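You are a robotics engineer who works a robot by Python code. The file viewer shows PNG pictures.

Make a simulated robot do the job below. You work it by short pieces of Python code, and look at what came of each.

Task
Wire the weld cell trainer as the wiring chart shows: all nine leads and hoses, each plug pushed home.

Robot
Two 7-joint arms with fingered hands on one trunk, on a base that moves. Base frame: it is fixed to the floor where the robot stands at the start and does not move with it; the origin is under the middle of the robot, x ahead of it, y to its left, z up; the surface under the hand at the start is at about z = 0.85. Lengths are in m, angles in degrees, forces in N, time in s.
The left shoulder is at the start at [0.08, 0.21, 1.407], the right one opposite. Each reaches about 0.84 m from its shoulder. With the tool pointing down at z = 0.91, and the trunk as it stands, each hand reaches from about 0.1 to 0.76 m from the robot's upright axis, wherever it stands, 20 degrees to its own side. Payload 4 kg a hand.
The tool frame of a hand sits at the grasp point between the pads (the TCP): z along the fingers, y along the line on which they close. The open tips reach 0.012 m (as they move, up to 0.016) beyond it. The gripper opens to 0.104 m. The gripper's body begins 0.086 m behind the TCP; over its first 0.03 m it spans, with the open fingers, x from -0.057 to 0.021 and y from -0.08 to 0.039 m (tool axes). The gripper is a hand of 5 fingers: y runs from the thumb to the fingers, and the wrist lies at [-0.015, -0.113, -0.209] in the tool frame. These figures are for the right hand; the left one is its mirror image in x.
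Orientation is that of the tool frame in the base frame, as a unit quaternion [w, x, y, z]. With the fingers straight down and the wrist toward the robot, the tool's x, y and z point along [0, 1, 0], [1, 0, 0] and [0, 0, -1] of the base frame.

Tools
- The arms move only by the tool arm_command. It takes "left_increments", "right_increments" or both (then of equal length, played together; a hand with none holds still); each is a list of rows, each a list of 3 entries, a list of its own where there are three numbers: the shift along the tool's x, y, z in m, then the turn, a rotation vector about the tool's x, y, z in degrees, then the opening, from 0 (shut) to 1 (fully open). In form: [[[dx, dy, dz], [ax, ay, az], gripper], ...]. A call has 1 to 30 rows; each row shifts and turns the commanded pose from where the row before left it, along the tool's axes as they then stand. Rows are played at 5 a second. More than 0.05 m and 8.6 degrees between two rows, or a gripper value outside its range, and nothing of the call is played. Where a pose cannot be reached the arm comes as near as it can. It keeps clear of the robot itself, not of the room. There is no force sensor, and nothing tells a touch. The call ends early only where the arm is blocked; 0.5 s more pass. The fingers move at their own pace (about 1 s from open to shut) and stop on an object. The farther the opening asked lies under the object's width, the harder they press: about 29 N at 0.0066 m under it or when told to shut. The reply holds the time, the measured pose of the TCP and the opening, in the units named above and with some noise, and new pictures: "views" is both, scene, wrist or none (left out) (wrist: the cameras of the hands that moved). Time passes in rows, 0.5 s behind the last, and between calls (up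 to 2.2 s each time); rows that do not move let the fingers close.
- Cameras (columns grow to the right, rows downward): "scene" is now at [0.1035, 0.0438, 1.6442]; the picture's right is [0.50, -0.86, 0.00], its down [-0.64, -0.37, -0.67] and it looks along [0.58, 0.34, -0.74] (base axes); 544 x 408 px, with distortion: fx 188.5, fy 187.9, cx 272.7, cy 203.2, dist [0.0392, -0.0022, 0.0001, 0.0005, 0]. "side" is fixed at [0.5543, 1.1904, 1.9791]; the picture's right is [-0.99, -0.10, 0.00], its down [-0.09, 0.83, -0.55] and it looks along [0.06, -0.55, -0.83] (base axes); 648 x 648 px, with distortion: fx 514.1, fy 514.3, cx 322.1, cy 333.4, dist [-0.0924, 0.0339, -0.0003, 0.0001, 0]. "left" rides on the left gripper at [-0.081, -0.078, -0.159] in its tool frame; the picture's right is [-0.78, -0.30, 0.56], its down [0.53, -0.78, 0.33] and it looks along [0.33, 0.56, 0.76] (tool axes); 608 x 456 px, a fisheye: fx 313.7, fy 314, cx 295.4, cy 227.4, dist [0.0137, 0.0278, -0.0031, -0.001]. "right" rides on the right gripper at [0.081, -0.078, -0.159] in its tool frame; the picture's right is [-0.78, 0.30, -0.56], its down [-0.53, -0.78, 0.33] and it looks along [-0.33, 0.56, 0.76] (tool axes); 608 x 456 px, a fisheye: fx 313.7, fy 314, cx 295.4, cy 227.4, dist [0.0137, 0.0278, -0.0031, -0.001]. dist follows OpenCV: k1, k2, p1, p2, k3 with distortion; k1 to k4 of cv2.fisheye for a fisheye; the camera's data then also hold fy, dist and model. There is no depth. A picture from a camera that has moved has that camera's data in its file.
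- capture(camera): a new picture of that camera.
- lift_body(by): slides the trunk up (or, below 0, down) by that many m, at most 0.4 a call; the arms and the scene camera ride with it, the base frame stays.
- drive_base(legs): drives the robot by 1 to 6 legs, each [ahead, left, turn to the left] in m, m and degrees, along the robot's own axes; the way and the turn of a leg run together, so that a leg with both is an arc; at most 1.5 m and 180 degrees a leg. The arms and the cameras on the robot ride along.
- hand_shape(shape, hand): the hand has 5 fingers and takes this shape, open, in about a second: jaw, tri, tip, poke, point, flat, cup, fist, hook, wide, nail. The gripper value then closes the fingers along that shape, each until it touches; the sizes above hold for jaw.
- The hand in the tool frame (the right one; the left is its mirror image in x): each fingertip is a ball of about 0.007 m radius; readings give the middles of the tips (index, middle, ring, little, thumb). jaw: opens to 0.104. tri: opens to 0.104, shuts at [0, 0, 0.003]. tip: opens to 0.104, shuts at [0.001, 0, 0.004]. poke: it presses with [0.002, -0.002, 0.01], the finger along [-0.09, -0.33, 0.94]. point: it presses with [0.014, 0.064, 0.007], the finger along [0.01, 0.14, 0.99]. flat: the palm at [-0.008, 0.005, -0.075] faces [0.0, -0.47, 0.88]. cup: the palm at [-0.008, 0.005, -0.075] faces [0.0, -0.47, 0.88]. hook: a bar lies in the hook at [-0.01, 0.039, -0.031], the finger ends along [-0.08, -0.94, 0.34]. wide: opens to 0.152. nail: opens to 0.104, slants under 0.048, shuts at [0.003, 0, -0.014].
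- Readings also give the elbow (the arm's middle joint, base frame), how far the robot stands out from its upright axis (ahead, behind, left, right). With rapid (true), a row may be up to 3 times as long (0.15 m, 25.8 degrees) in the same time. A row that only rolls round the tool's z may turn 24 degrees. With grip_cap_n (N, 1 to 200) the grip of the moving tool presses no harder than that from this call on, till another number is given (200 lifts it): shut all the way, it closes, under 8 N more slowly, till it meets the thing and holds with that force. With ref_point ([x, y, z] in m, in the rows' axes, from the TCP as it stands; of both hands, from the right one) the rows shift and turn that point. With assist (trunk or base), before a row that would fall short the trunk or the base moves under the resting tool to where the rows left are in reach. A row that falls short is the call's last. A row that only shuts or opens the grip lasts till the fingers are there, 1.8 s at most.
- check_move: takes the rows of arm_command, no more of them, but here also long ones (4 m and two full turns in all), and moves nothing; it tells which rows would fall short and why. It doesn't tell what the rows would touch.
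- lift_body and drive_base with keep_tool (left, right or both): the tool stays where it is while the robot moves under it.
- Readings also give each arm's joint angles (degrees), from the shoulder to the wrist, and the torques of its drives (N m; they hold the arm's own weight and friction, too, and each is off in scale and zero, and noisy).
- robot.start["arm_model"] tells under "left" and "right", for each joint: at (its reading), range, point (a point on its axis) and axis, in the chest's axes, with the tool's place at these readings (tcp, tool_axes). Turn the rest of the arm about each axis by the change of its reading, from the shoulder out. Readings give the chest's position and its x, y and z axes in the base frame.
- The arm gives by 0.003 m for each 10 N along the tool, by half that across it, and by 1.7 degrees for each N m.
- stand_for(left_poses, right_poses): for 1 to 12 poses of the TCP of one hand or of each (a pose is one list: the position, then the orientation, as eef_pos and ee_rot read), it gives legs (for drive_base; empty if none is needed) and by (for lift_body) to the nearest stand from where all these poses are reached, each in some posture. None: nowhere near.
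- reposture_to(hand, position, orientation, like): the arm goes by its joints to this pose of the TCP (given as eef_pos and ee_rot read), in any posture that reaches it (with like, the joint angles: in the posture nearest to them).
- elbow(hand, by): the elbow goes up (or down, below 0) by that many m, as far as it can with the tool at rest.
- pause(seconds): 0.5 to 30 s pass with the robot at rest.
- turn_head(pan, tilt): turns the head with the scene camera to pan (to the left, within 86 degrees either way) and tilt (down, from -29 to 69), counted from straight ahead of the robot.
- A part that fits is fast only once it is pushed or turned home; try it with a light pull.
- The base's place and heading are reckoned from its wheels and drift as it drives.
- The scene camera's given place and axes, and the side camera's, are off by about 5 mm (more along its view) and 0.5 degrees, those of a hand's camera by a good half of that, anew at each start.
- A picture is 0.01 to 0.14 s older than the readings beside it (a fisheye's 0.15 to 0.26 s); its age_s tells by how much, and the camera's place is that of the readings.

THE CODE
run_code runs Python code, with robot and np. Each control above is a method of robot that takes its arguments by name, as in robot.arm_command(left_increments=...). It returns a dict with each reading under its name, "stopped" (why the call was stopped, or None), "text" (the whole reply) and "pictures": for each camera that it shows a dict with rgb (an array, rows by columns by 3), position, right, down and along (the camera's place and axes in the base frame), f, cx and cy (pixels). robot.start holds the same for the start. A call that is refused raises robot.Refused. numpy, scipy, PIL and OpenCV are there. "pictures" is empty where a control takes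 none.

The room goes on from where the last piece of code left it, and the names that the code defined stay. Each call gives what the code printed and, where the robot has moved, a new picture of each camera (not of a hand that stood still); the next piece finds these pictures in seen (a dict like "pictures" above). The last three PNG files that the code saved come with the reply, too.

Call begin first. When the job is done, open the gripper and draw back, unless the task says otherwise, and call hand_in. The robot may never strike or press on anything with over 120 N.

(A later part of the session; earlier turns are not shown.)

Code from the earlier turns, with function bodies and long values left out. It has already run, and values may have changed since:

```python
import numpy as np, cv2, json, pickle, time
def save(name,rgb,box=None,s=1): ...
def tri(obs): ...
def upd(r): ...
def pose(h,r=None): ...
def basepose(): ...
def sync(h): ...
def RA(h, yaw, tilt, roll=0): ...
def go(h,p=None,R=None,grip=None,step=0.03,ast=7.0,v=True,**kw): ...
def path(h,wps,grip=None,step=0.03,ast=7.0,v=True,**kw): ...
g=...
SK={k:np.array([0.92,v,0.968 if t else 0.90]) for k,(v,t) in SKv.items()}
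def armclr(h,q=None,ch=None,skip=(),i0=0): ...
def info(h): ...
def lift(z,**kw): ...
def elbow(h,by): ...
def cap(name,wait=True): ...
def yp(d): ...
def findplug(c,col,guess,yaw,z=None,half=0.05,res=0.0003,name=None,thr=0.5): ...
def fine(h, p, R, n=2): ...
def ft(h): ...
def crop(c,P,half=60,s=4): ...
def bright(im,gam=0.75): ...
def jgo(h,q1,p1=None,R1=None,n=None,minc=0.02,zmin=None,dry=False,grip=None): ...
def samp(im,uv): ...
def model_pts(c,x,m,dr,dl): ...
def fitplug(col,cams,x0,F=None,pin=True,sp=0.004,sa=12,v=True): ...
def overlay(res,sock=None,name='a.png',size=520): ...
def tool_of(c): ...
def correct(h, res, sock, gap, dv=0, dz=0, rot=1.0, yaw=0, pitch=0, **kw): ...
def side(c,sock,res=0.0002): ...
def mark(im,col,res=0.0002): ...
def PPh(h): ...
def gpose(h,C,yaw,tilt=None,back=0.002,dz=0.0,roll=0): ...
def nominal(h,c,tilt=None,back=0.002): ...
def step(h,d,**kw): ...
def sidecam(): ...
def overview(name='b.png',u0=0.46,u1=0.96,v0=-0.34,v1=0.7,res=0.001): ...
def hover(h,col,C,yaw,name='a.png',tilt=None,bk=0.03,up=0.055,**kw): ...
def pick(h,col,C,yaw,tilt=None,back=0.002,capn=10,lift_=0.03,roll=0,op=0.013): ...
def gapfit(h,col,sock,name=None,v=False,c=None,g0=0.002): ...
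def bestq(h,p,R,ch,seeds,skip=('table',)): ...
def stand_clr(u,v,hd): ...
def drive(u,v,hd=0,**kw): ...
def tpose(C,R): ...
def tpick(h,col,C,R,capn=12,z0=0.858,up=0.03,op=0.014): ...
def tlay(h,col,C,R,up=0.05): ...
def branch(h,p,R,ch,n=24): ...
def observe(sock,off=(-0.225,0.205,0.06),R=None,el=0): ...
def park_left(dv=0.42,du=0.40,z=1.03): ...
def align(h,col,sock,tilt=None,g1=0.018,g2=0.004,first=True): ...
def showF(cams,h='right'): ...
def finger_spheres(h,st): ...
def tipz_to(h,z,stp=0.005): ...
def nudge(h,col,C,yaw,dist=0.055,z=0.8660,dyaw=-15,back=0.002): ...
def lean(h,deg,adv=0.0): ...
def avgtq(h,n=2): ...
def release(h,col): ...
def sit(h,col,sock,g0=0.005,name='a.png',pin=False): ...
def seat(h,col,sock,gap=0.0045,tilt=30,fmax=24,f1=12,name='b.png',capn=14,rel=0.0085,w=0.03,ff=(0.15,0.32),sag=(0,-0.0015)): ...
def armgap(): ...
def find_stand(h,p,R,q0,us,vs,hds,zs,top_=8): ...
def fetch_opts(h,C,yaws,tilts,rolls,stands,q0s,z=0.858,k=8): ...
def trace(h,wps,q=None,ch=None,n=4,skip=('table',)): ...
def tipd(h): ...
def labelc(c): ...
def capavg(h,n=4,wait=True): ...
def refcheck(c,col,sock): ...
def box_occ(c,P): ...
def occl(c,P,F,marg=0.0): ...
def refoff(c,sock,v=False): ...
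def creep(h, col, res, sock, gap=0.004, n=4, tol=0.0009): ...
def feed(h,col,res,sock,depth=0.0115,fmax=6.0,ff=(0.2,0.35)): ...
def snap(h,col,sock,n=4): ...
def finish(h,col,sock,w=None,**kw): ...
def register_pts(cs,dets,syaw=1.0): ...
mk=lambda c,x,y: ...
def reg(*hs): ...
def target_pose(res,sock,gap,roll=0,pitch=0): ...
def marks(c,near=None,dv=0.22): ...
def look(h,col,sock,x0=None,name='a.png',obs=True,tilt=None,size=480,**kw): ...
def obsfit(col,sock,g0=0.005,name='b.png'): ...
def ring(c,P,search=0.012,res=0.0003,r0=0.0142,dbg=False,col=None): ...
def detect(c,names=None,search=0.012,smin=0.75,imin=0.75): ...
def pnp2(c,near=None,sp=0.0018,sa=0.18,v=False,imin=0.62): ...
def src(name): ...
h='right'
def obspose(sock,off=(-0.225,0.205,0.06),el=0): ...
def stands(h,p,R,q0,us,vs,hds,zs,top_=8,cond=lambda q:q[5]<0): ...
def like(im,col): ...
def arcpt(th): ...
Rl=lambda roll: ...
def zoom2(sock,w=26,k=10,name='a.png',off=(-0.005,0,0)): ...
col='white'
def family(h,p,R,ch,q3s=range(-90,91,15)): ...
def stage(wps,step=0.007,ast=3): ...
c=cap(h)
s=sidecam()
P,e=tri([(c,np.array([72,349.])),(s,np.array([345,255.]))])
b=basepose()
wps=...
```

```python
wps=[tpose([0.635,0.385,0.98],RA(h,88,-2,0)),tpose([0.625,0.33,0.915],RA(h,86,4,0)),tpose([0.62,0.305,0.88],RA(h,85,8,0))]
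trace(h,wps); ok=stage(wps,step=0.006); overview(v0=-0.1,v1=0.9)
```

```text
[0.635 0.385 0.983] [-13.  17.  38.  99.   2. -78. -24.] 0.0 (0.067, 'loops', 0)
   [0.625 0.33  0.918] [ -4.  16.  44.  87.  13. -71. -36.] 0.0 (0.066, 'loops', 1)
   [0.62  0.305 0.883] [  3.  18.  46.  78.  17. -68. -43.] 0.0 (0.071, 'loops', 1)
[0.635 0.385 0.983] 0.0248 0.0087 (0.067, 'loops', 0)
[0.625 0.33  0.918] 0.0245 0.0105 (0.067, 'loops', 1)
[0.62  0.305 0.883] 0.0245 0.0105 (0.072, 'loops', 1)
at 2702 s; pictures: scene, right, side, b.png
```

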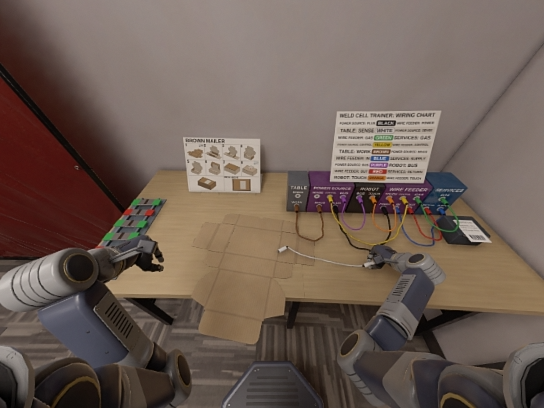

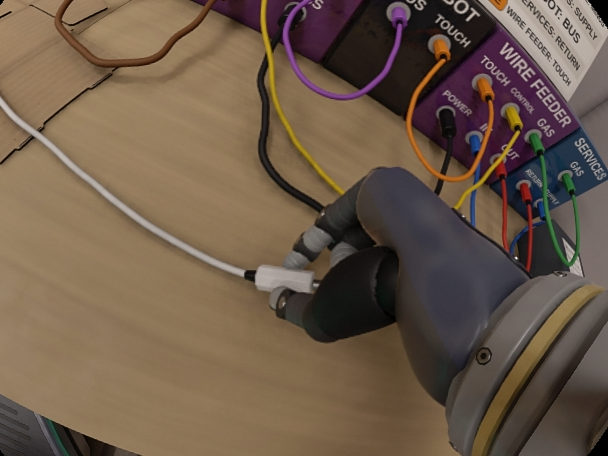

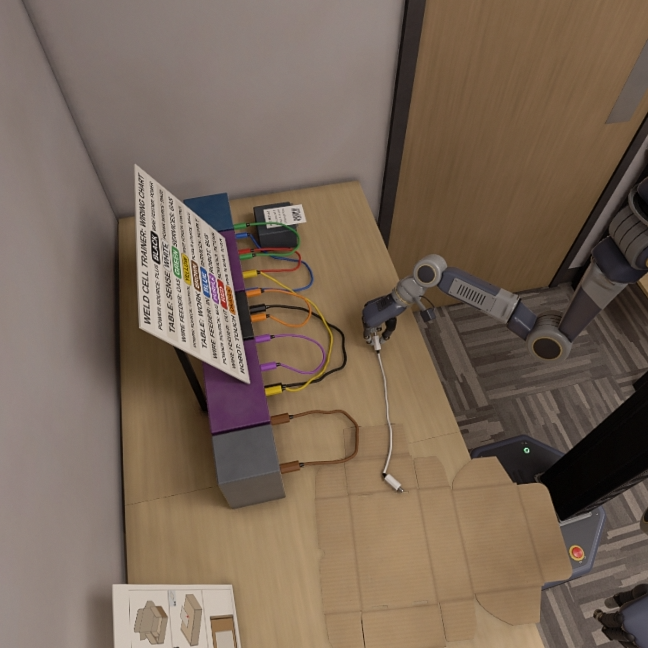

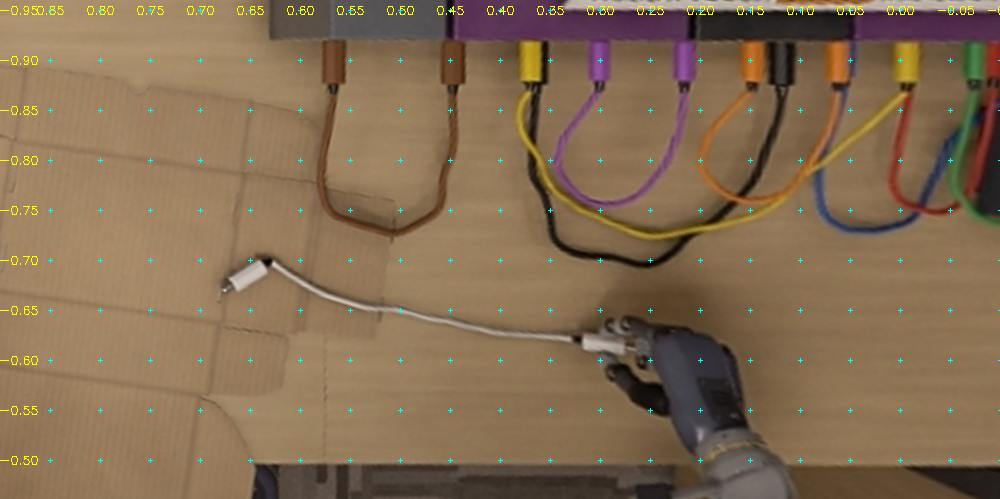

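```python
go(h,*tpose([0.62,0.303,0.868],RA(h,85,12,0)),step=0.004,ast=2,v=False); go(h,*tpose([0.62,0.302,0.8615],RA(h,85,12,0)),step=0.003,v=False,check=False)
go(h,grip=0.29,v=False); step(h,[0,0,0.06],step=0.01)
go(h,*gpose(h,[0.70,0.47,1.06],45,15,0)); upd(robot.hand_shape(shape='nail',hand='right')); sync(h); go(h,grip=0.29,v=False); reg()
del g.obst['loops']
c=overview(v0=-0.1,v1=0.9); fR=findplug(c,col,[0.62,0.30],-95,name='a.png'); print(fR)
C,yaw=fR if fR else (np.array([0.62,0.30,0.858]),-95); p,R=gpose(h,C,yaw,28,0.005)
o=stands(h,p,R,[-6,40,84,75,-84,-93,145],[0.18,0.22,0.25],[0.66,0.70,0.74],[10,20,30],[1.28,1.32],top_=12)
```

```text
right p [0.7    0.4701 1.0448] err [-1.2  0.4 -1.1] [-0.1  0.  -0.1] w 0.0289 q [-30.  30.  37.  96. -30. -80.  37.] elb [0.32 0.56 1.08] clr (0.173, 'card', 23)
register n [9] shift mm [-0.2 -0.5  0. ] yaw -0.15 rms 0.06
register n [9] shift mm [-0. -0.  0.] yaw -0.0 rms 0.06
base [0.1277 0.6838 2.2304]
no plug found [np.float64(0.17), np.float64(12.14)]
None
(31, 0.25, 0.74, 30, 1.28, [13.0, 43.0, 88.0, 75.0, -89.0, -84.0, 140.0], (0.103, 'table', 14), (0.069, 'leg'))
(30, 0.25, 0.7, 30, 1.28, [4.0, 45.0, 96.0, 79.0, -92.0, -84.0, 142.0], (0.103, 'table', 14), (0.058, 'leg'))
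(26, 0.22, 0.74, 30, 1.28, [17.0, 42.0, 80.0, 68.0, -87.0, -89.0, 143.0], (0.103, 'table', 14), (0.099, 'leg'))
(26, 0.25, 0.74, 30, 1.32, [16.0, 37.0, 83.0, 67.0, -83.0, -85.0, 146.0], (0.103, 'table', 14), (0.069, 'leg'))
(24, 0.25, 0.7, 30, 1.32, [5.0, 36.0, 87.0, 72.0, -81.0, -88.0, 148.0], (0.103, 'table', 14), (0.058, 'leg'))
(24, 0.25, 0.74, 20, 1.28, [1.0, 41.0, 82.0, 72.0, -85.0, -91.0, 145.0], (0.103, 'table', 14), (0.074, 'leg'))
(23, 0.18, 0.74, 30, 1.28, [23.0, 47.0, 76.0, 58.0, -90.0, -90.0, 149.0], (0.103, 'table', 14), (0.136, 'leg'))
(23, 0.22, 0.7, 30, 1.28, [8.0, 41.0, 83.0, 73.0, -85.0, -92.0, 146.0], (0.103, 'table', 14), (0.088, 'leg'))
(23, 0.22, 0.74, 20, 1.28, [5.0, 44.0, 78.0, 65.0, -88.0, -92.0, 148.0], (0.103, 'table', 14), (0.099, 'leg'))
(23, 0.22, 0.74, 30, 1.32, [20.0, 41.0, 80.0, 61.0, -86.0, -85.0, 149.0], (0.103, 'table', 14), (0.099, 'leg'))
(23, 0.25, 0.66, 30, 1.28, [-7.0, 40.0, 94.0, 82.0, -84.0, -92.0, 145.0], (0.103, 'table', 14), (0.047, 'leg'))
(22, 0.22, 0.66, 30, 1.28, [-1.0, 43.0, 90.0, 76.0, -87.0, -93.0, 148.0], (0.103, 'table', 14), (0.077, 'leg'))
at 2714 s; pictures: scene, right, side, b.png, a.png
```

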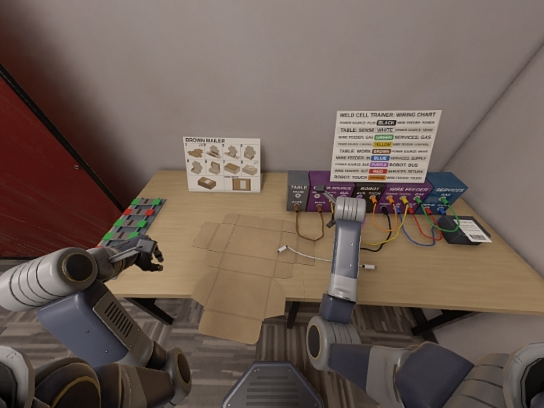

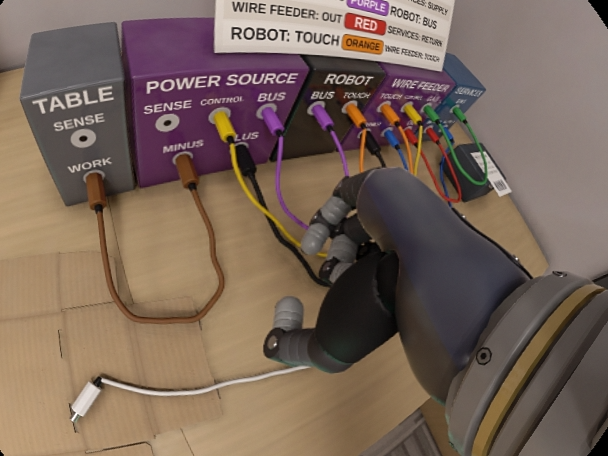

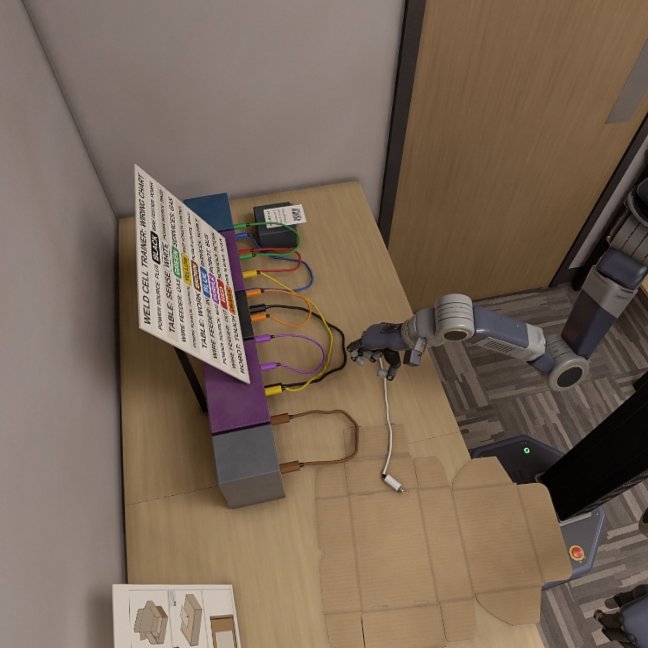

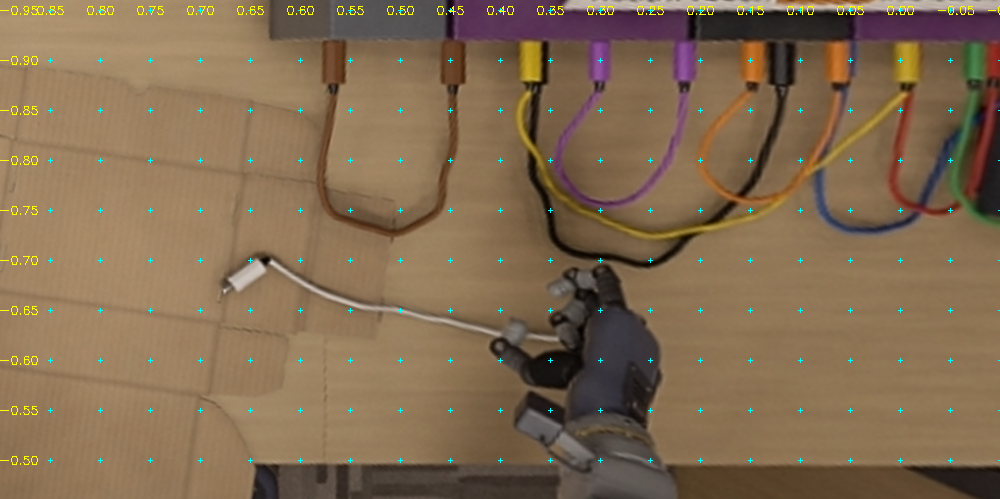

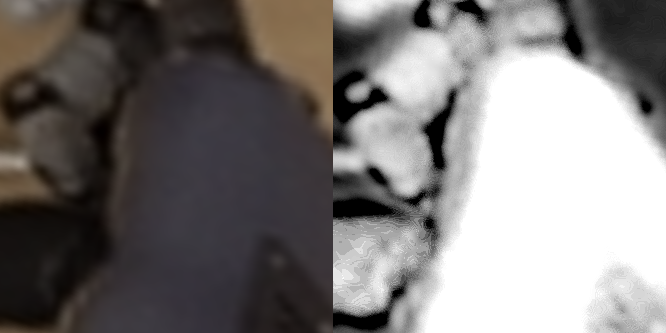

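```python
go(h,*gpose(h,[0.72,0.53,1.05],25,22,0))
drive(0.24,0.72,basepose()[2],keep_tool='right'); drive(0.24,0.72,28,keep_tool='right'); lift(1.30)
go(h,*gpose(h,[0.77,0.53,1.02],30,22,0)); reg(); info('left')
c=overview(v0=-0.1,v1=0.9); fR=findplug(c,col,[0.62,0.30],-95); print(fR)
C,yaw=fR if fR else (np.array([0.62,0.30,0.858]),-95)
wps=[gpose(h,[0.73,0.45,1.02],-20,24,0),gpose(h,[0.66,0.37,0.98],-65,26,0)]
trace(h,wps+[gpose(h,C,yaw,28,0.03,0.055),gpose(h,C,yaw,28,0.005)]); path(h,wps)
fp=hover(h,col,C,yaw,tilt=28)
```

```text
right p [0.7246 0.5308 1.0375] err [2.  0.7 1.4] [-0.4 -0.1  0.1] w 0.0308 q [-40.  34.  35.  86. -47. -80.  72.] elb [0.32 0.59 1.09] clr (0.176, 'card', 23)
base [0.241  0.7175 2.0304] (0.051, 'leg') []
base [ 0.2416  0.7225 29.1304] (0.05, 'leg') []
chest [0.2413 0.7215 1.3005] []
right p [0.7727 0.5316 1.0064] err [0.1 1.3 0.3] [ 0.2  0.1 -0.3] w 0.0308 q [-31.   5.  60. 124. -25. -88.  58.] elb [0.41 0.6  1.  ] clr (0.084, 'card', 23)
register n [7] shift mm [ -9.5 -11.2  -0.2] yaw -0.87 rms 0.06
register n [9] shift mm [-0.2 -0.   0. ] yaw -0.03 rms 0.05
base [ 0.2394  0.7218 28.2382]
left p [0.4133 1.1529 1.0684] err [-1.7 -0.1 -0.8] [-0.  0.  0.] w 0.0087 q [  19.   14.   14.  136.   14. -114.   -1.] elb [0.25 0.98 1.01] clr (0.113, 'card', 23)
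white at [0.6186 0.3012 0.858 ] yaw -92.2 len 40.9 wid 17.4
(array([0.6186, 0.3012, 0.858 ]), -92.1902222919061)
   [0.732 0.448 1.006] [ -28.   20.   61.  114.  -60. -100.   88.] 0.0001 (0.097, 'card', 23)
   [0.661 0.367 0.966] [ -13.   28.   68.  101.  -73. -104.  116.] 0.0 (0.113, 'card', 23)
   [0.619 0.327 0.899] [   2.   32.   74.   84.  -76. -102.  139.] 0.0 (0.121, 'boxes', 14)
   [0.618 0.302 0.844] [  9.  31.  74.  73. -74. -94. 145.] 0.0 (0.117, 'boxes', 14)
right p [0.6597 0.3682 0.965 ] err [-0.8  1.7 -1.2] [ 0.1  0.  -0. ] w 0.0308 q [ -15.   29.   72.  101.  -75. -102.  115.] elb [0.5  0.68 1.03] clr (0.117, 'card', 23)
right p [0.6176 0.3281 0.8997] err [-1.1  0.7  0.3] [ 0.1 -0.1 -0. ] w 0.0308 q [   1.   33.   76.   84.  -77. -101.  138.] elb [0.54 0.66 1.05] clr (0.112, 'table', 12)
white at [0.6181 0.3036 0.858 ] yaw -92.5 len 39.0 wid 18.0
at 2732 s; pictures: scene, right, left, side, b.png, a.png
```

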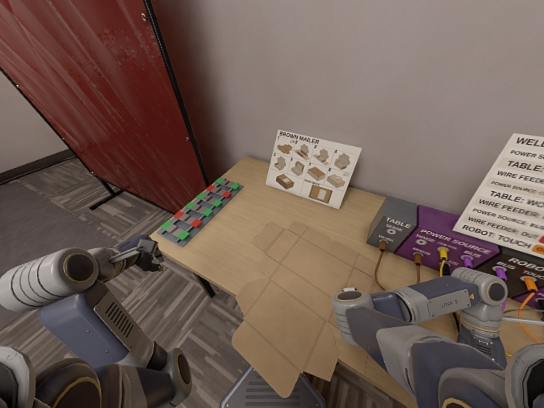

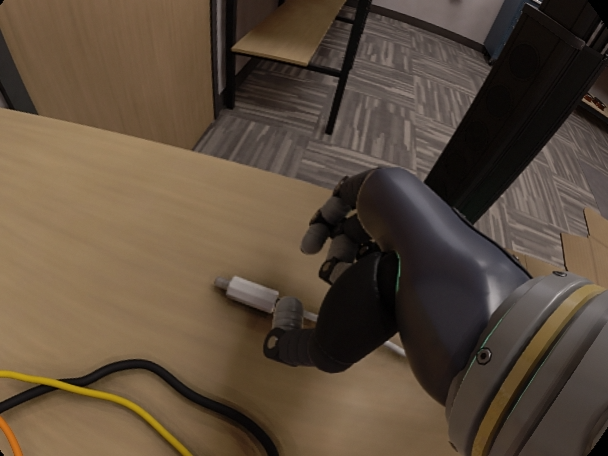

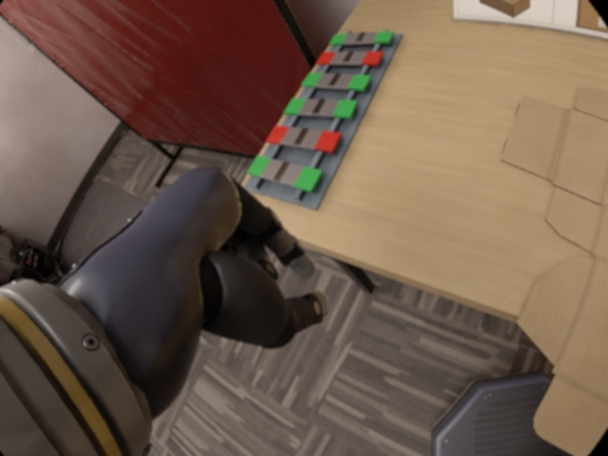

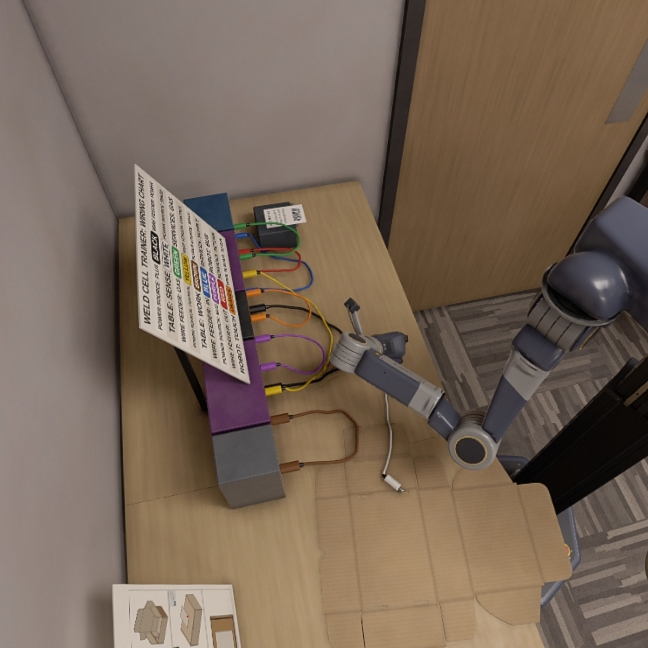

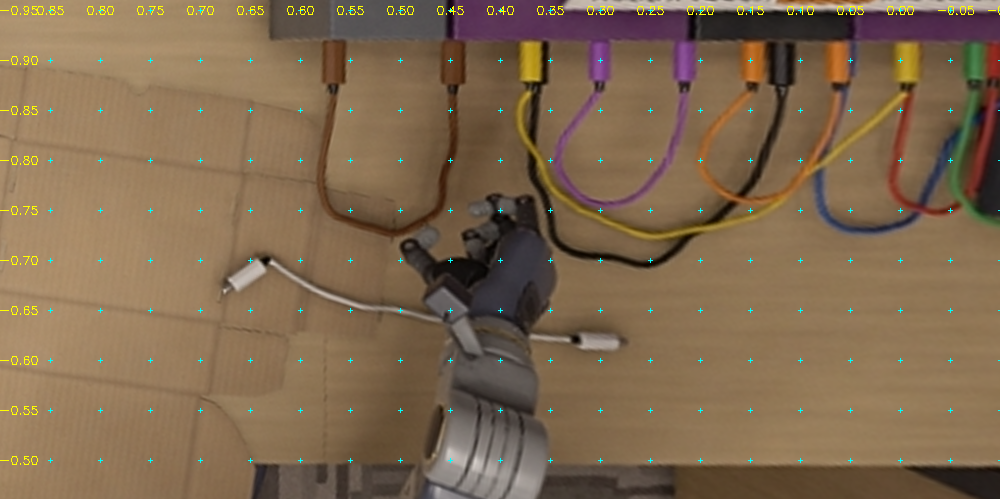

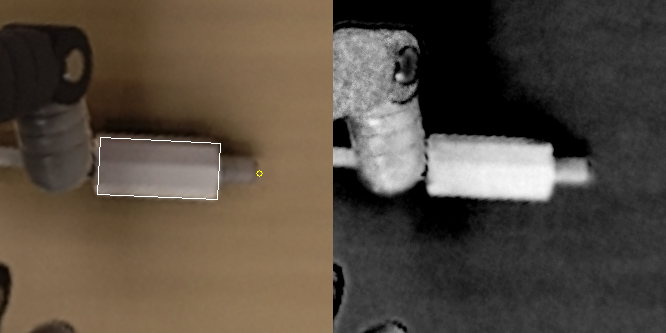

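```python
sock='P.sense'
pick(h,col,fp[0],fp[1],tilt=29,back=0.0055); print(tipd(h))
if tipd(h)>0.022:
    go(h,grip=0.0,grip_cap_n=11,v=False)
    wps=[gpose(h,[0.64,0.325,0.93],-88,29,0),gpose(h,[0.72,0.375,0.995],-60,29,0),gpose(h,[0.785,0.45,1.0],-22,29,0)]
    trace(h,wps); path(h,wps,step=0.010,ast=4); print(tipd(h))
    drive(0.228,0.715,9,keep_tool='right'); lift(1.34,keep_tool='right')
    go(h,*gpose(h,SK[sock]+[-0.10,0.0,0.012],0,29,0),step=0.010,ast=4); reg(); print(tipd(h)); info(h); overview(v0=-0.1,v1=0.9)
```

```text
dz -0.001 tips z [0.8585 0.8594] F [ 0.8 -0.4 -1. ]
held (0.0088, [0.0043, 0.0107, -0.0133], [0.003, -0.0147, -0.0154])
right p [0.6198 0.3066 0.876 ] err [2.6 1.5 3.5] [ 0.  -0.1 -0.1] w 0.0087 q [  6.  33.  75.  78. -77. -96. 142.] elb [0.55 0.65 1.05] clr (0.086, 'table', 12)
lifted (0.0087, [0.0043, 0.0107, -0.0133], [0.003, -0.0147, -0.0154])
0.0255
   [0.639 0.321 0.916] [   2.   35.   73.   84.  -79. -100.  136.] 0.0 (0.113, 'boxes', 14)
   [0.721 0.371 0.981] [-10.  36.  64.  93. -80. -98. 117.] 0.0 (0.131, 'boxes', 14)
   [0.788 0.448 0.986] [-24.  26.  61. 102. -65. -89.  98.] 0.0 (0.109, 'card', 23)
right p [0.7901 0.449  0.9894] err [1.7 1.5 3. ] [ 0.   0.2 -0.2] w 0.0087 q [-24.  27.  61. 102. -65. -89.  97.] elb [0.47 0.68 1.03] clr (0.11, 'card', 23)
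0.0255
base [0.2245 0.7122 8.5382] (0.068, 'leg') []
chest [0.2278 0.7137 1.3403] []
right p [0.8238 0.4885 0.9674] err [-0.3 -0.5  1. ] [ 0.2 -0.2 -0. ] w 0.0087 q [-37.  28.  47.  82. -58. -74. 100.] elb [0.41 0.62 1.07] clr (0.131, 'boxes', 15)
register n [6] shift mm [ 4.8  7.6 -0.8] yaw 0.59 rms 0.12
register n [6] shift mm [ 0.2 -0.  -0.1] yaw 0.03 rms 0.09
base [0.2246 0.7122 9.1577]
0.0254
right p [0.8262 0.4945 0.9666] err [-0.3 -1.   1. ] [ 0.2 -0.2 -0. ] w 0.0087 q [-37.  28.  47.  82. -58. -74. 100.] elb [0.41 0.62 1.07] clr (0.129, 'boxes', 15)
at 2757 s; pictures: scene, right, left, side, b.png
```

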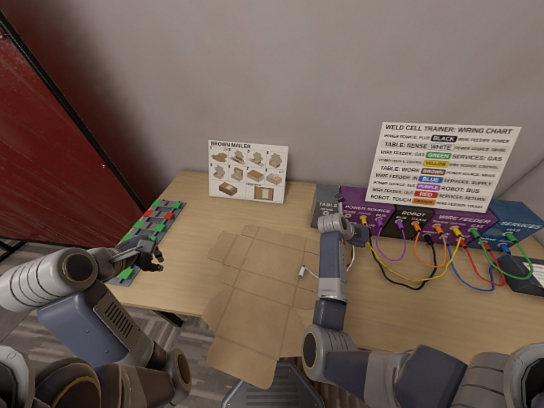

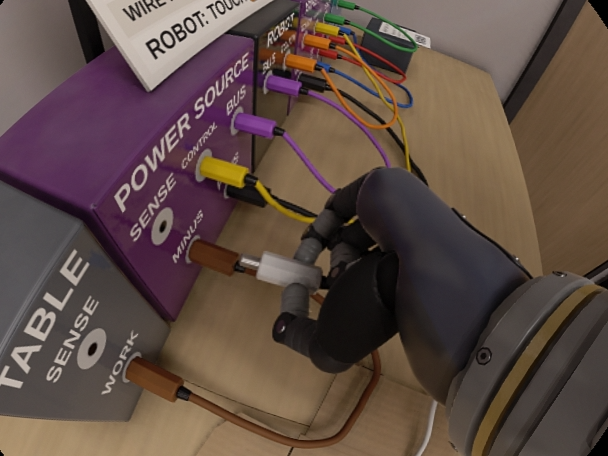

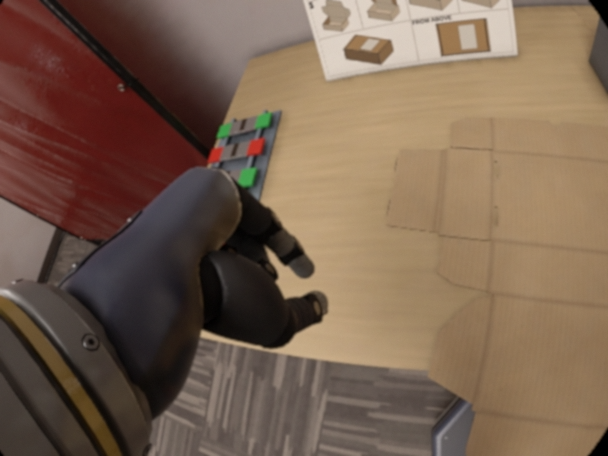

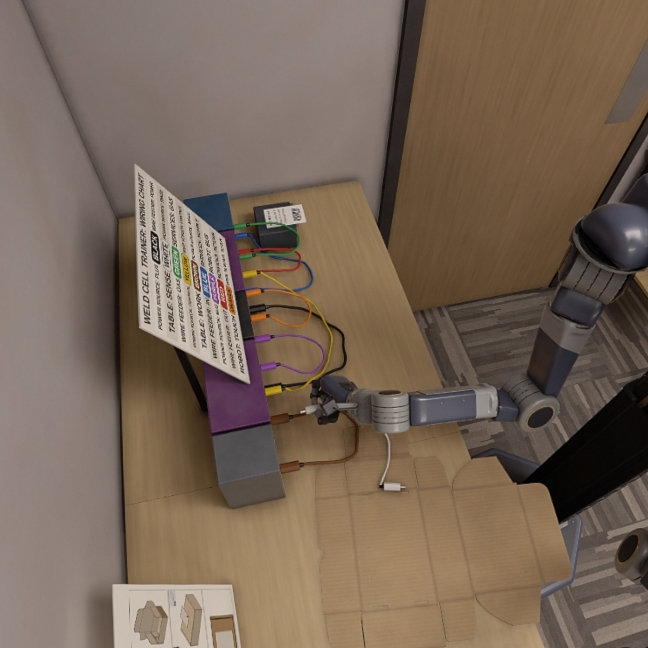

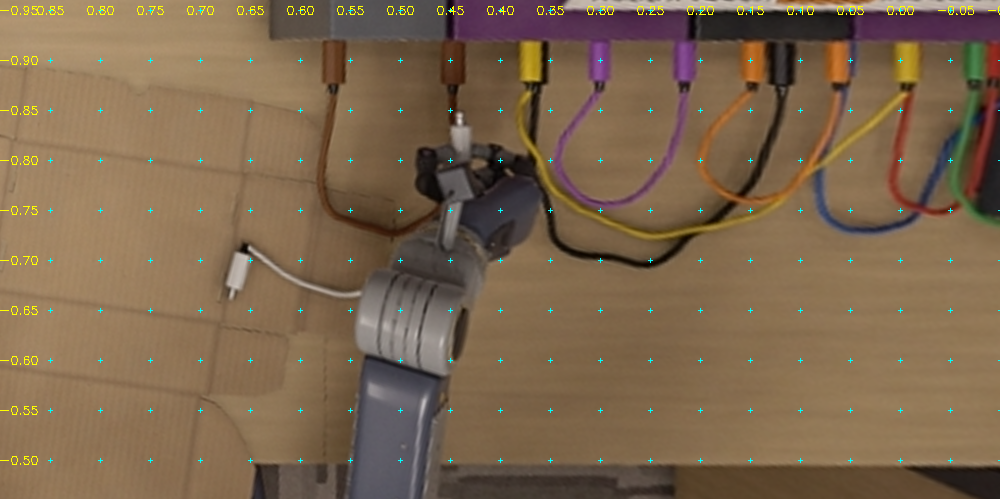

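```python
open('lib40.py','w').write('''
_like1=globals().get('_like1',like)
def like(im,col):
    if col=='white':
        f=im.astype(np.float32)+4; R,Gn,B=f[...,0],f[...,1],f[...,2]; S=R+Gn+B
        n=1.3-np.abs(R-B-0.025*S)/S*7.5-np.abs(Gn-(R+B)/2+0.008*S)/S*11
        return np.minimum(n,(S/np.median(S)-0.35)*2.5)
    return _like1(im,col)
''')
exec(open('lib40.py').read())
elbow(h,-0.025)
go(h,*gpose(h,SK[sock]+[-0.075,0.0,0.001],0,29,0),step=0.008,ast=4)
observe(sock,off=(-0.225,0.23,0.06),el=14); print(armgap())
g.inhand=None; c=pnp2(cap(h),sock); res=look(h,col,sock,x0=nominal(h,c,26,0.005),size=560)
ims=[]
for cc in res['cams']:
    im=crop(cc,res['C'],45,4)[0]; lk=like(np.asarray(cc['rgb']),col); l2=crop(dict(cc,rgb=np.repeat((np.clip(lk,0,1)*255)[...,None],3,2)),res['C'],45,4)[0]; ims+= [im,l2]
save('b.png',np.hstack(ims))
```

```text
right p [0.827  0.495  0.9662] err [ 0.5 -0.5  0.6] [ 0.1 -0.  -0.1] w 0.0087 q [-26.  24.  29.  82. -51. -80. 104.] elb [0.42 0.59 1.06] clr (0.129, 'boxes', 15)
right p [0.8484 0.4901 0.9556] err [-0.6  1.1  0.1] [ 0.1  0.1 -0. ] w 0.0087 q [-22.  28.  29.  75. -53. -76. 105.] elb [0.44 0.59 1.06] clr (0.105, 'boxes', 15)
way: clearance (0.129, 'card', 23) to other arm 0.029 lowest 1.082
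left p [0.6934 0.6985 1.0821] err [-1.6 -0.1  0.2] [0.2 0.3 0. ] w 0.0087 q [ -26.   35.   22.   76.   45. -110.  109.] elb [0.42 0.88 1.08] clr (0.165, 'card', 23)
(0.032, (np.int64(33), np.int64(14)))
fit C [0.8489 0.4897 0.971 ] yaw 3.5 pitch 1.2 sd [0.2 0.2 0.4] [1.1 2.2] n [(28, 0), (19, 0)] dr,dl [-0.2  0.1 -0.1  0.2] rms 0.48
  tip-socket mm [-41.1   1.5   3.7] yp [3.5 1.2] in hand [ 4.  -1.4  0.7] [ 0.883 -0.061  0.465] tips 0.0254 rings/marks [(7, 0), (2, 4)] off [ 0.2 -1.3  0.4]
at 2764 s; pictures: scene, right, left, side, a.png, b.png
```

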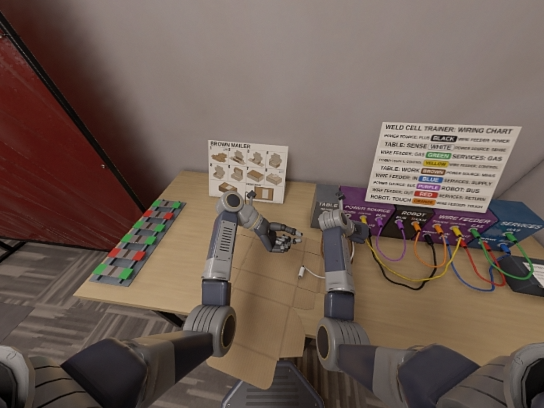

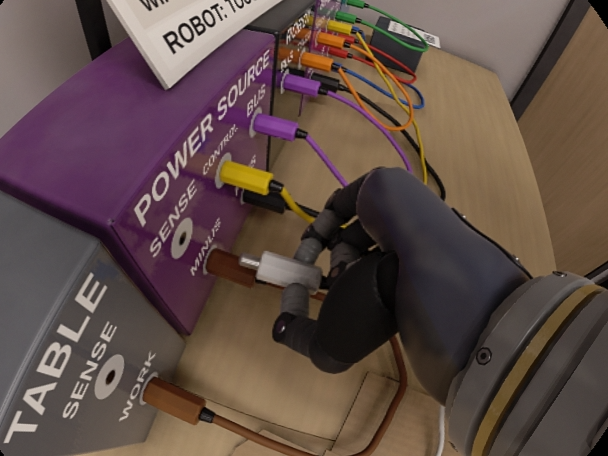

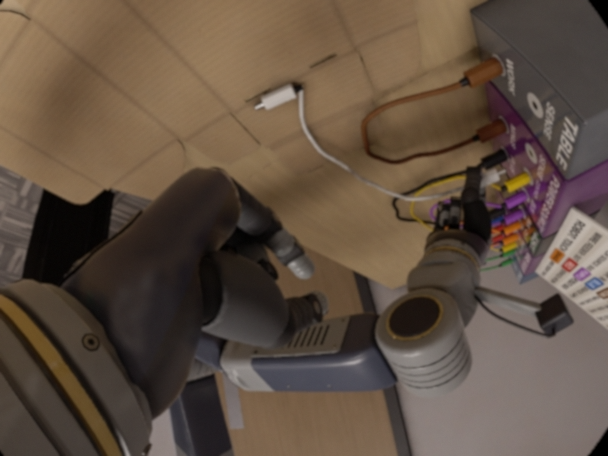

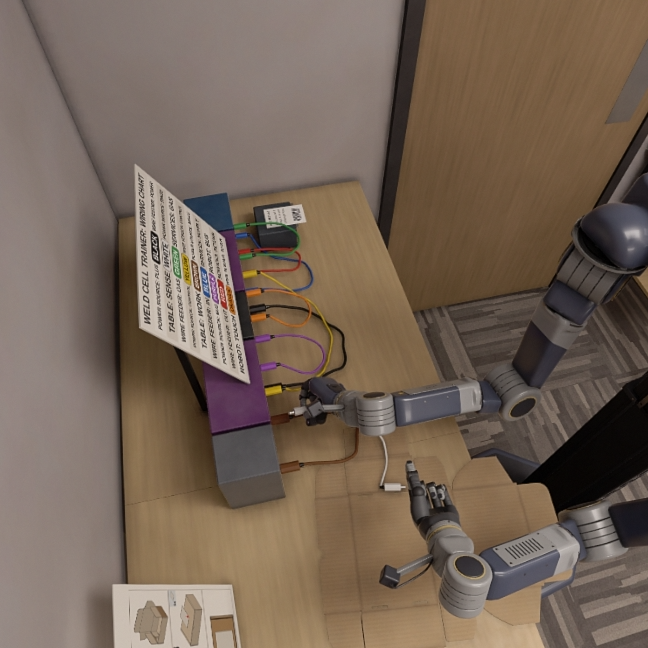

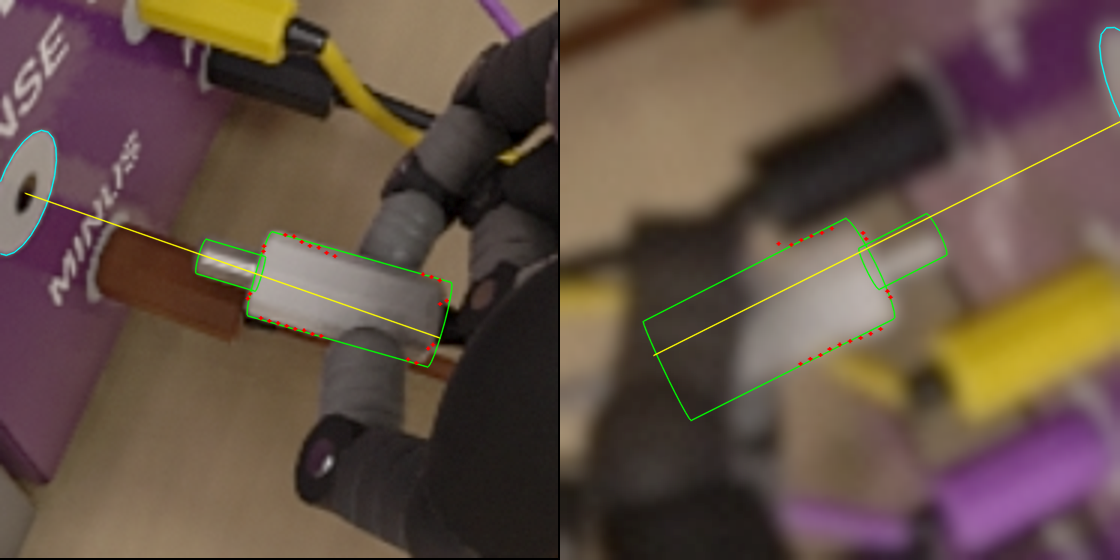

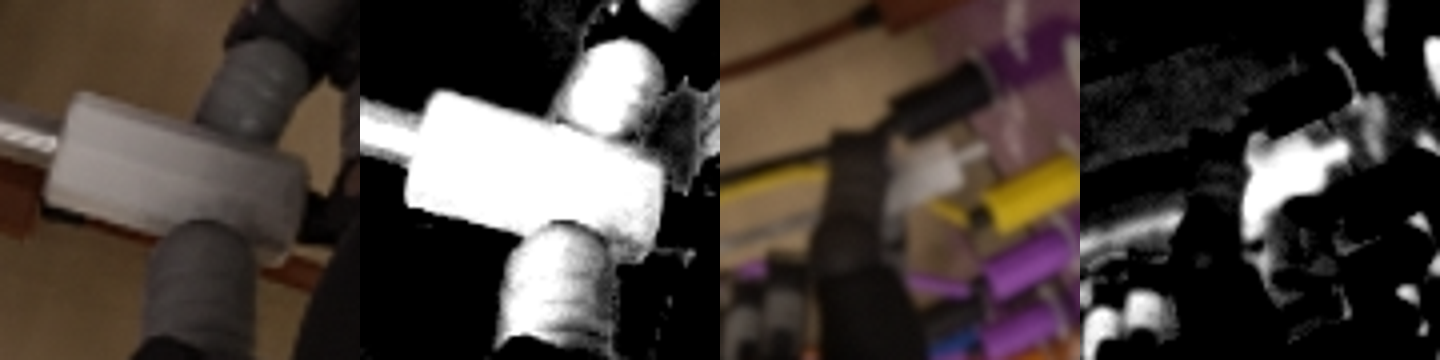

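```python
correct(h,res,sock,0.020,rot=0.5); res=look(h,col,sock,name=None,sp=0.002,sa=4)
res=creep(h,col,res,sock,gap=0.005,n=4); print(armclr(h,skip=('table',)),armgap(),ft(h)); zoom2(sock,name='b.png')
```

```text
correct: turn 1.9 shift [20.8 -0.6 -3.3]
right p [0.8671 0.4882 0.9539] err [-2.8 -0.2  1.7] [0.2 0.1 0.1] w 0.0087 q [-20.  32.  29.  68. -55. -76. 107.] elb [0.46 0.6  1.08] clr (0.086, 'boxes', 12)
fit C [0.8696 0.4894 0.9682] yaw 0.7 pitch 1.3 sd [0.3 0.3 0.3] [1.3 1.7] n [(27, 0), (21, 0)] dr,dl [-0.3 -0.4 -0.1 -0.4] rms 0.78
  tip-socket mm [-20.4  -0.2   0.9] yp [0.7 1.3] in hand [ 4.2 -1.5  1.4] [ 0.89  -0.041  0.454] tips 0.0254 rings/marks [(5, 0), (1, 1)] off [ 2.  -1.3  0.1]
  tip-socket mm [-14.2   0.    1.4] yp [-0.1  1.6] in hand [ 4.7 -2.  -0.2] [ 0.893 -0.028  0.45 ] tips 0.0254 rings/marks [(3, 4), (2, 0)] off [ 1.4 -1.  -0.8]
  tip-socket mm [-7.8  0.8  0.1] yp [-0.5  1.9] in hand [ 5.  -1.7  0.1] [ 0.895 -0.021  0.445] tips 0.0254 rings/marks [(3, 4), (1, 0)] off [ 1.4 -1.6 -0.9]
  tip-socket mm [-4.8  0.7  1.6] yp [1.3 4. ] in hand [ 5.7 -1.8  0.3] [ 0.91  -0.052  0.411] tips 0.0254 rings/marks [(3, 5), (1, 0)] off [ 2.1 -1.1 -0.3]
  tip-socket mm [-4.5  0.2 -0. ] yp [1.4 4.5] in hand [ 5.6 -1.7  0.2] [ 0.913 -0.053  0.405] tips 0.0254 rings/marks [(2, 4), (1, 0)] off [ 0.9 -1.2 -0.4]
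(0.034, 'boxes', 3) (0.042, (np.int64(33), np.int64(27))) (0.0086, [0.0032, 0.0111, -0.0129], [0.0024, -0.0142, -0.0149])
at 2774 s; pictures: scene, right, side, a.png, b.png
```

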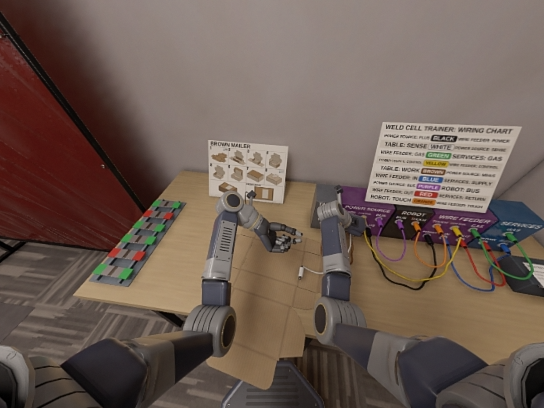

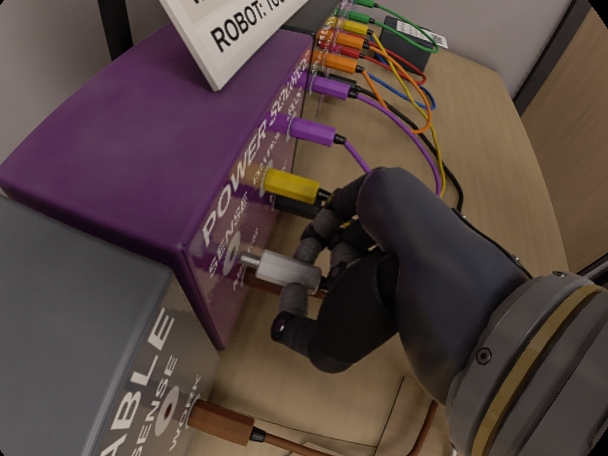

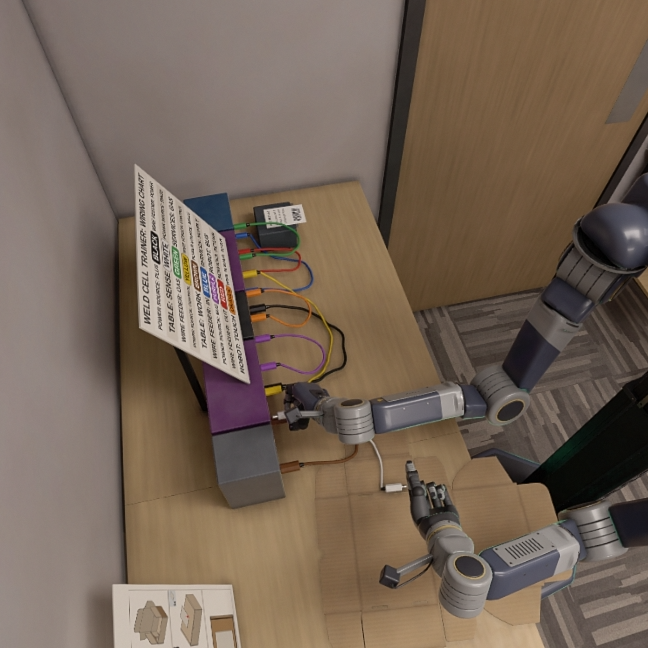

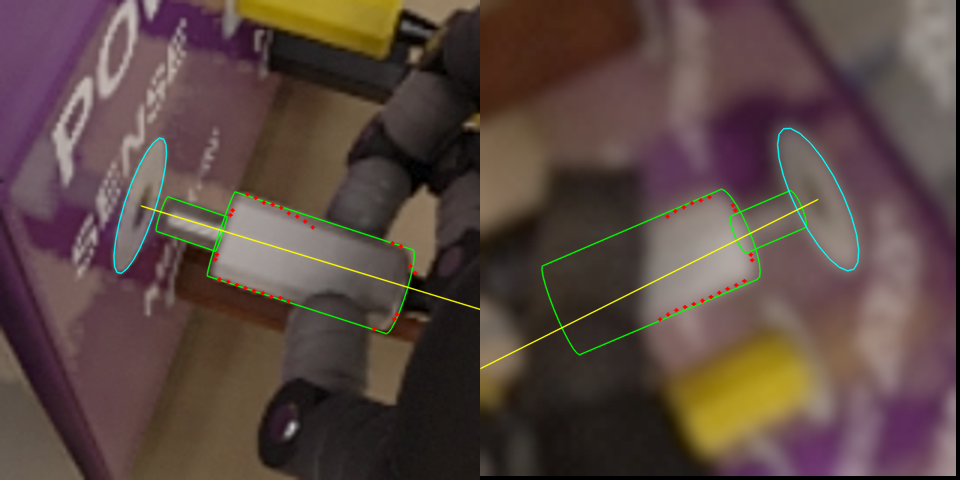

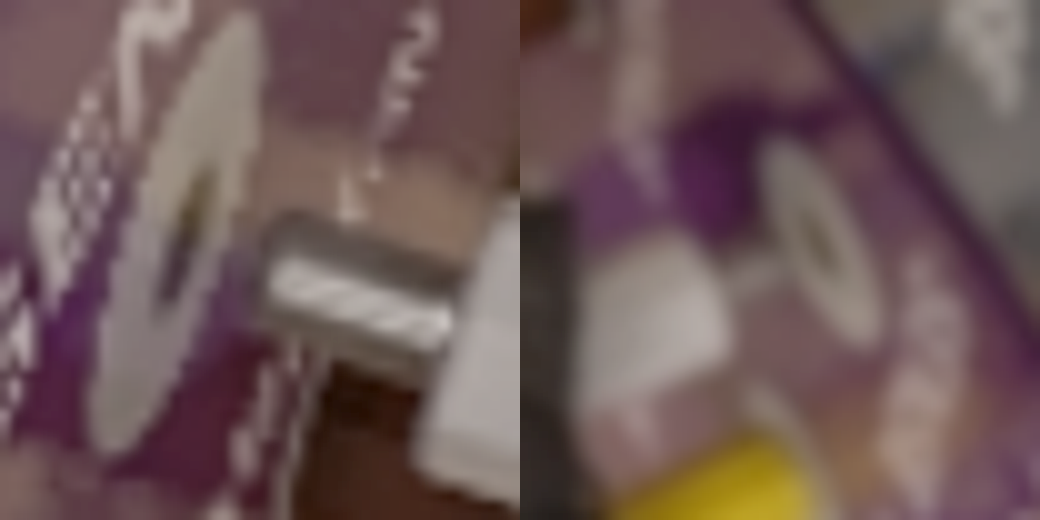

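```python
res['tip']=SK[sock]+[-0.0045,0.0007,-0.0006]
d=feed(h,col,res,sock,depth=0.0100,ff=(0.2,0.3)); gl,r=obsfit(col,sock,g0=0.006)
print(gl,armclr(h,skip=('table',)),armgap()); zoom2(sock)
```

```text
feed [(-1.3, -0.4, -0.6, -0.1), (-1.2, -0.8, -0.2, -0.1), (1.7, -0.7, -0.4, -0.5), (2.9, -0.8, 0.3, 1.1), (5.4, -1.8, -0.8, 2.0), (3.9, -1.7, 0.9, 4.1), (5.8, 0.5, 1.1, 4.2), (6.2, -0.7, 1.4, 6.0), (7.7, 0.0, 1.7, 5.6), (8.8, -0.8, 1.2, 7.2)] 0.0262
  obs front [-6.1 -0.1  0.8] pitch 1.3
0.006137969283685707 (0.02, 'boxes', 3) (0.039, (np.int64(33), np.int64(27)))
at 2785 s; pictures: scene, right, side, b.png, a.png
```

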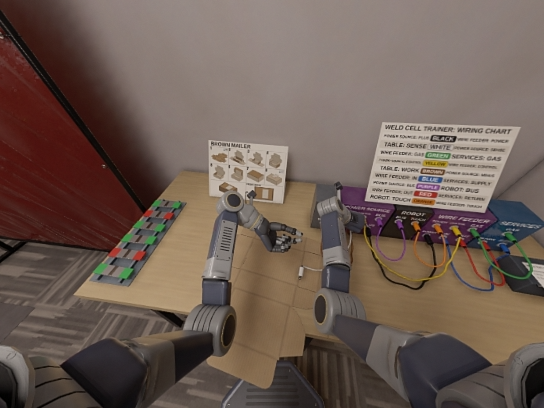

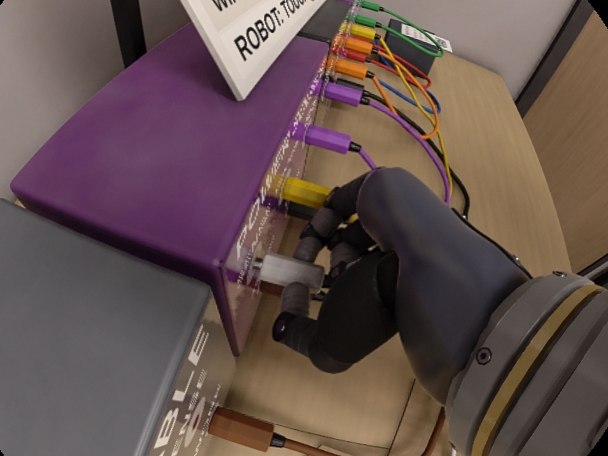

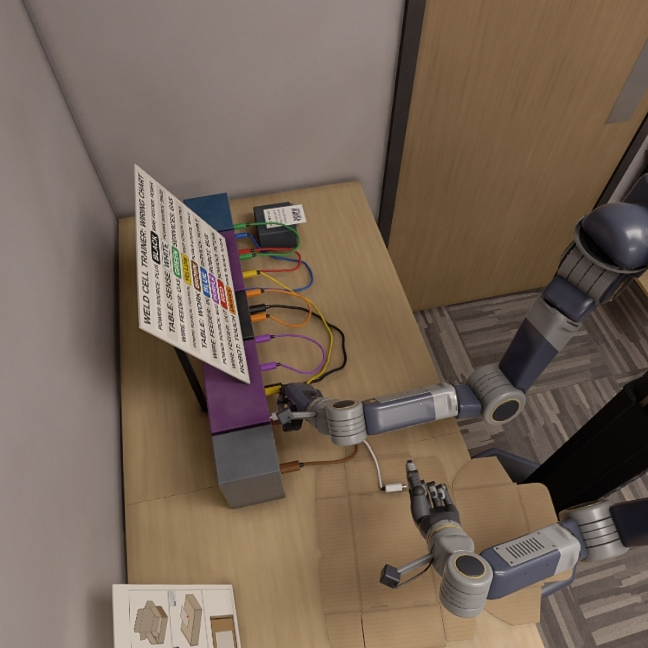

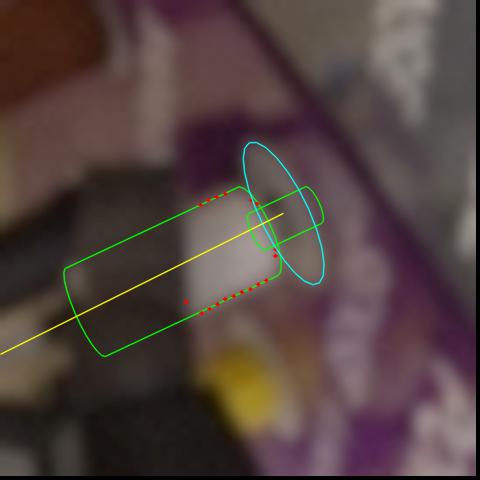

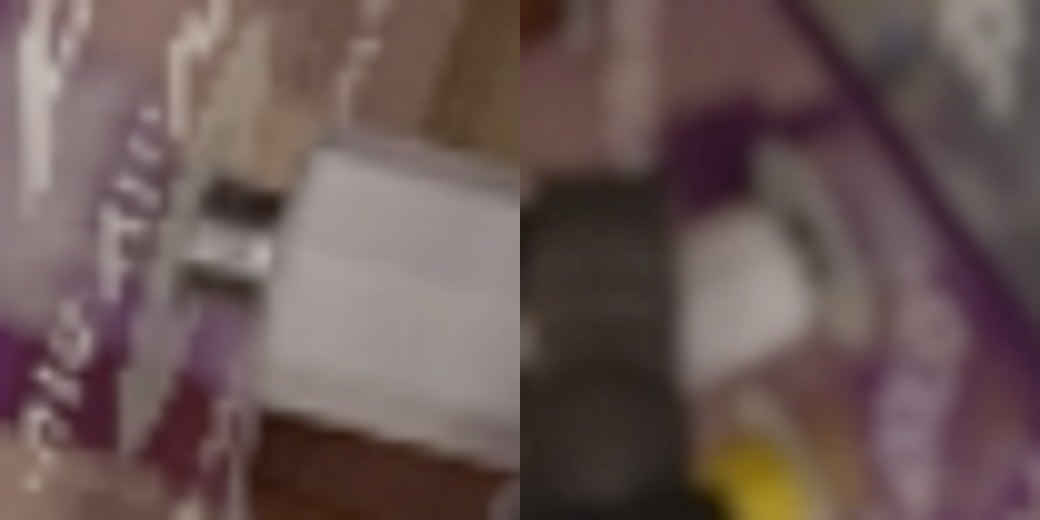

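```python
gl=snap(h,col,sock,3); print(gl,armclr(h,skip=('table',))); zoom2(sock)
```

```text
obs front [ 2.1 -0.1  1.1] pitch 1.5
  +F [ 1.5  0.1 -0.1] 0.0258
-0.0020613757245786513 (0.02, 'boxes', 3)
at 2790 s; pictures: scene, side, b.png, a.png
```

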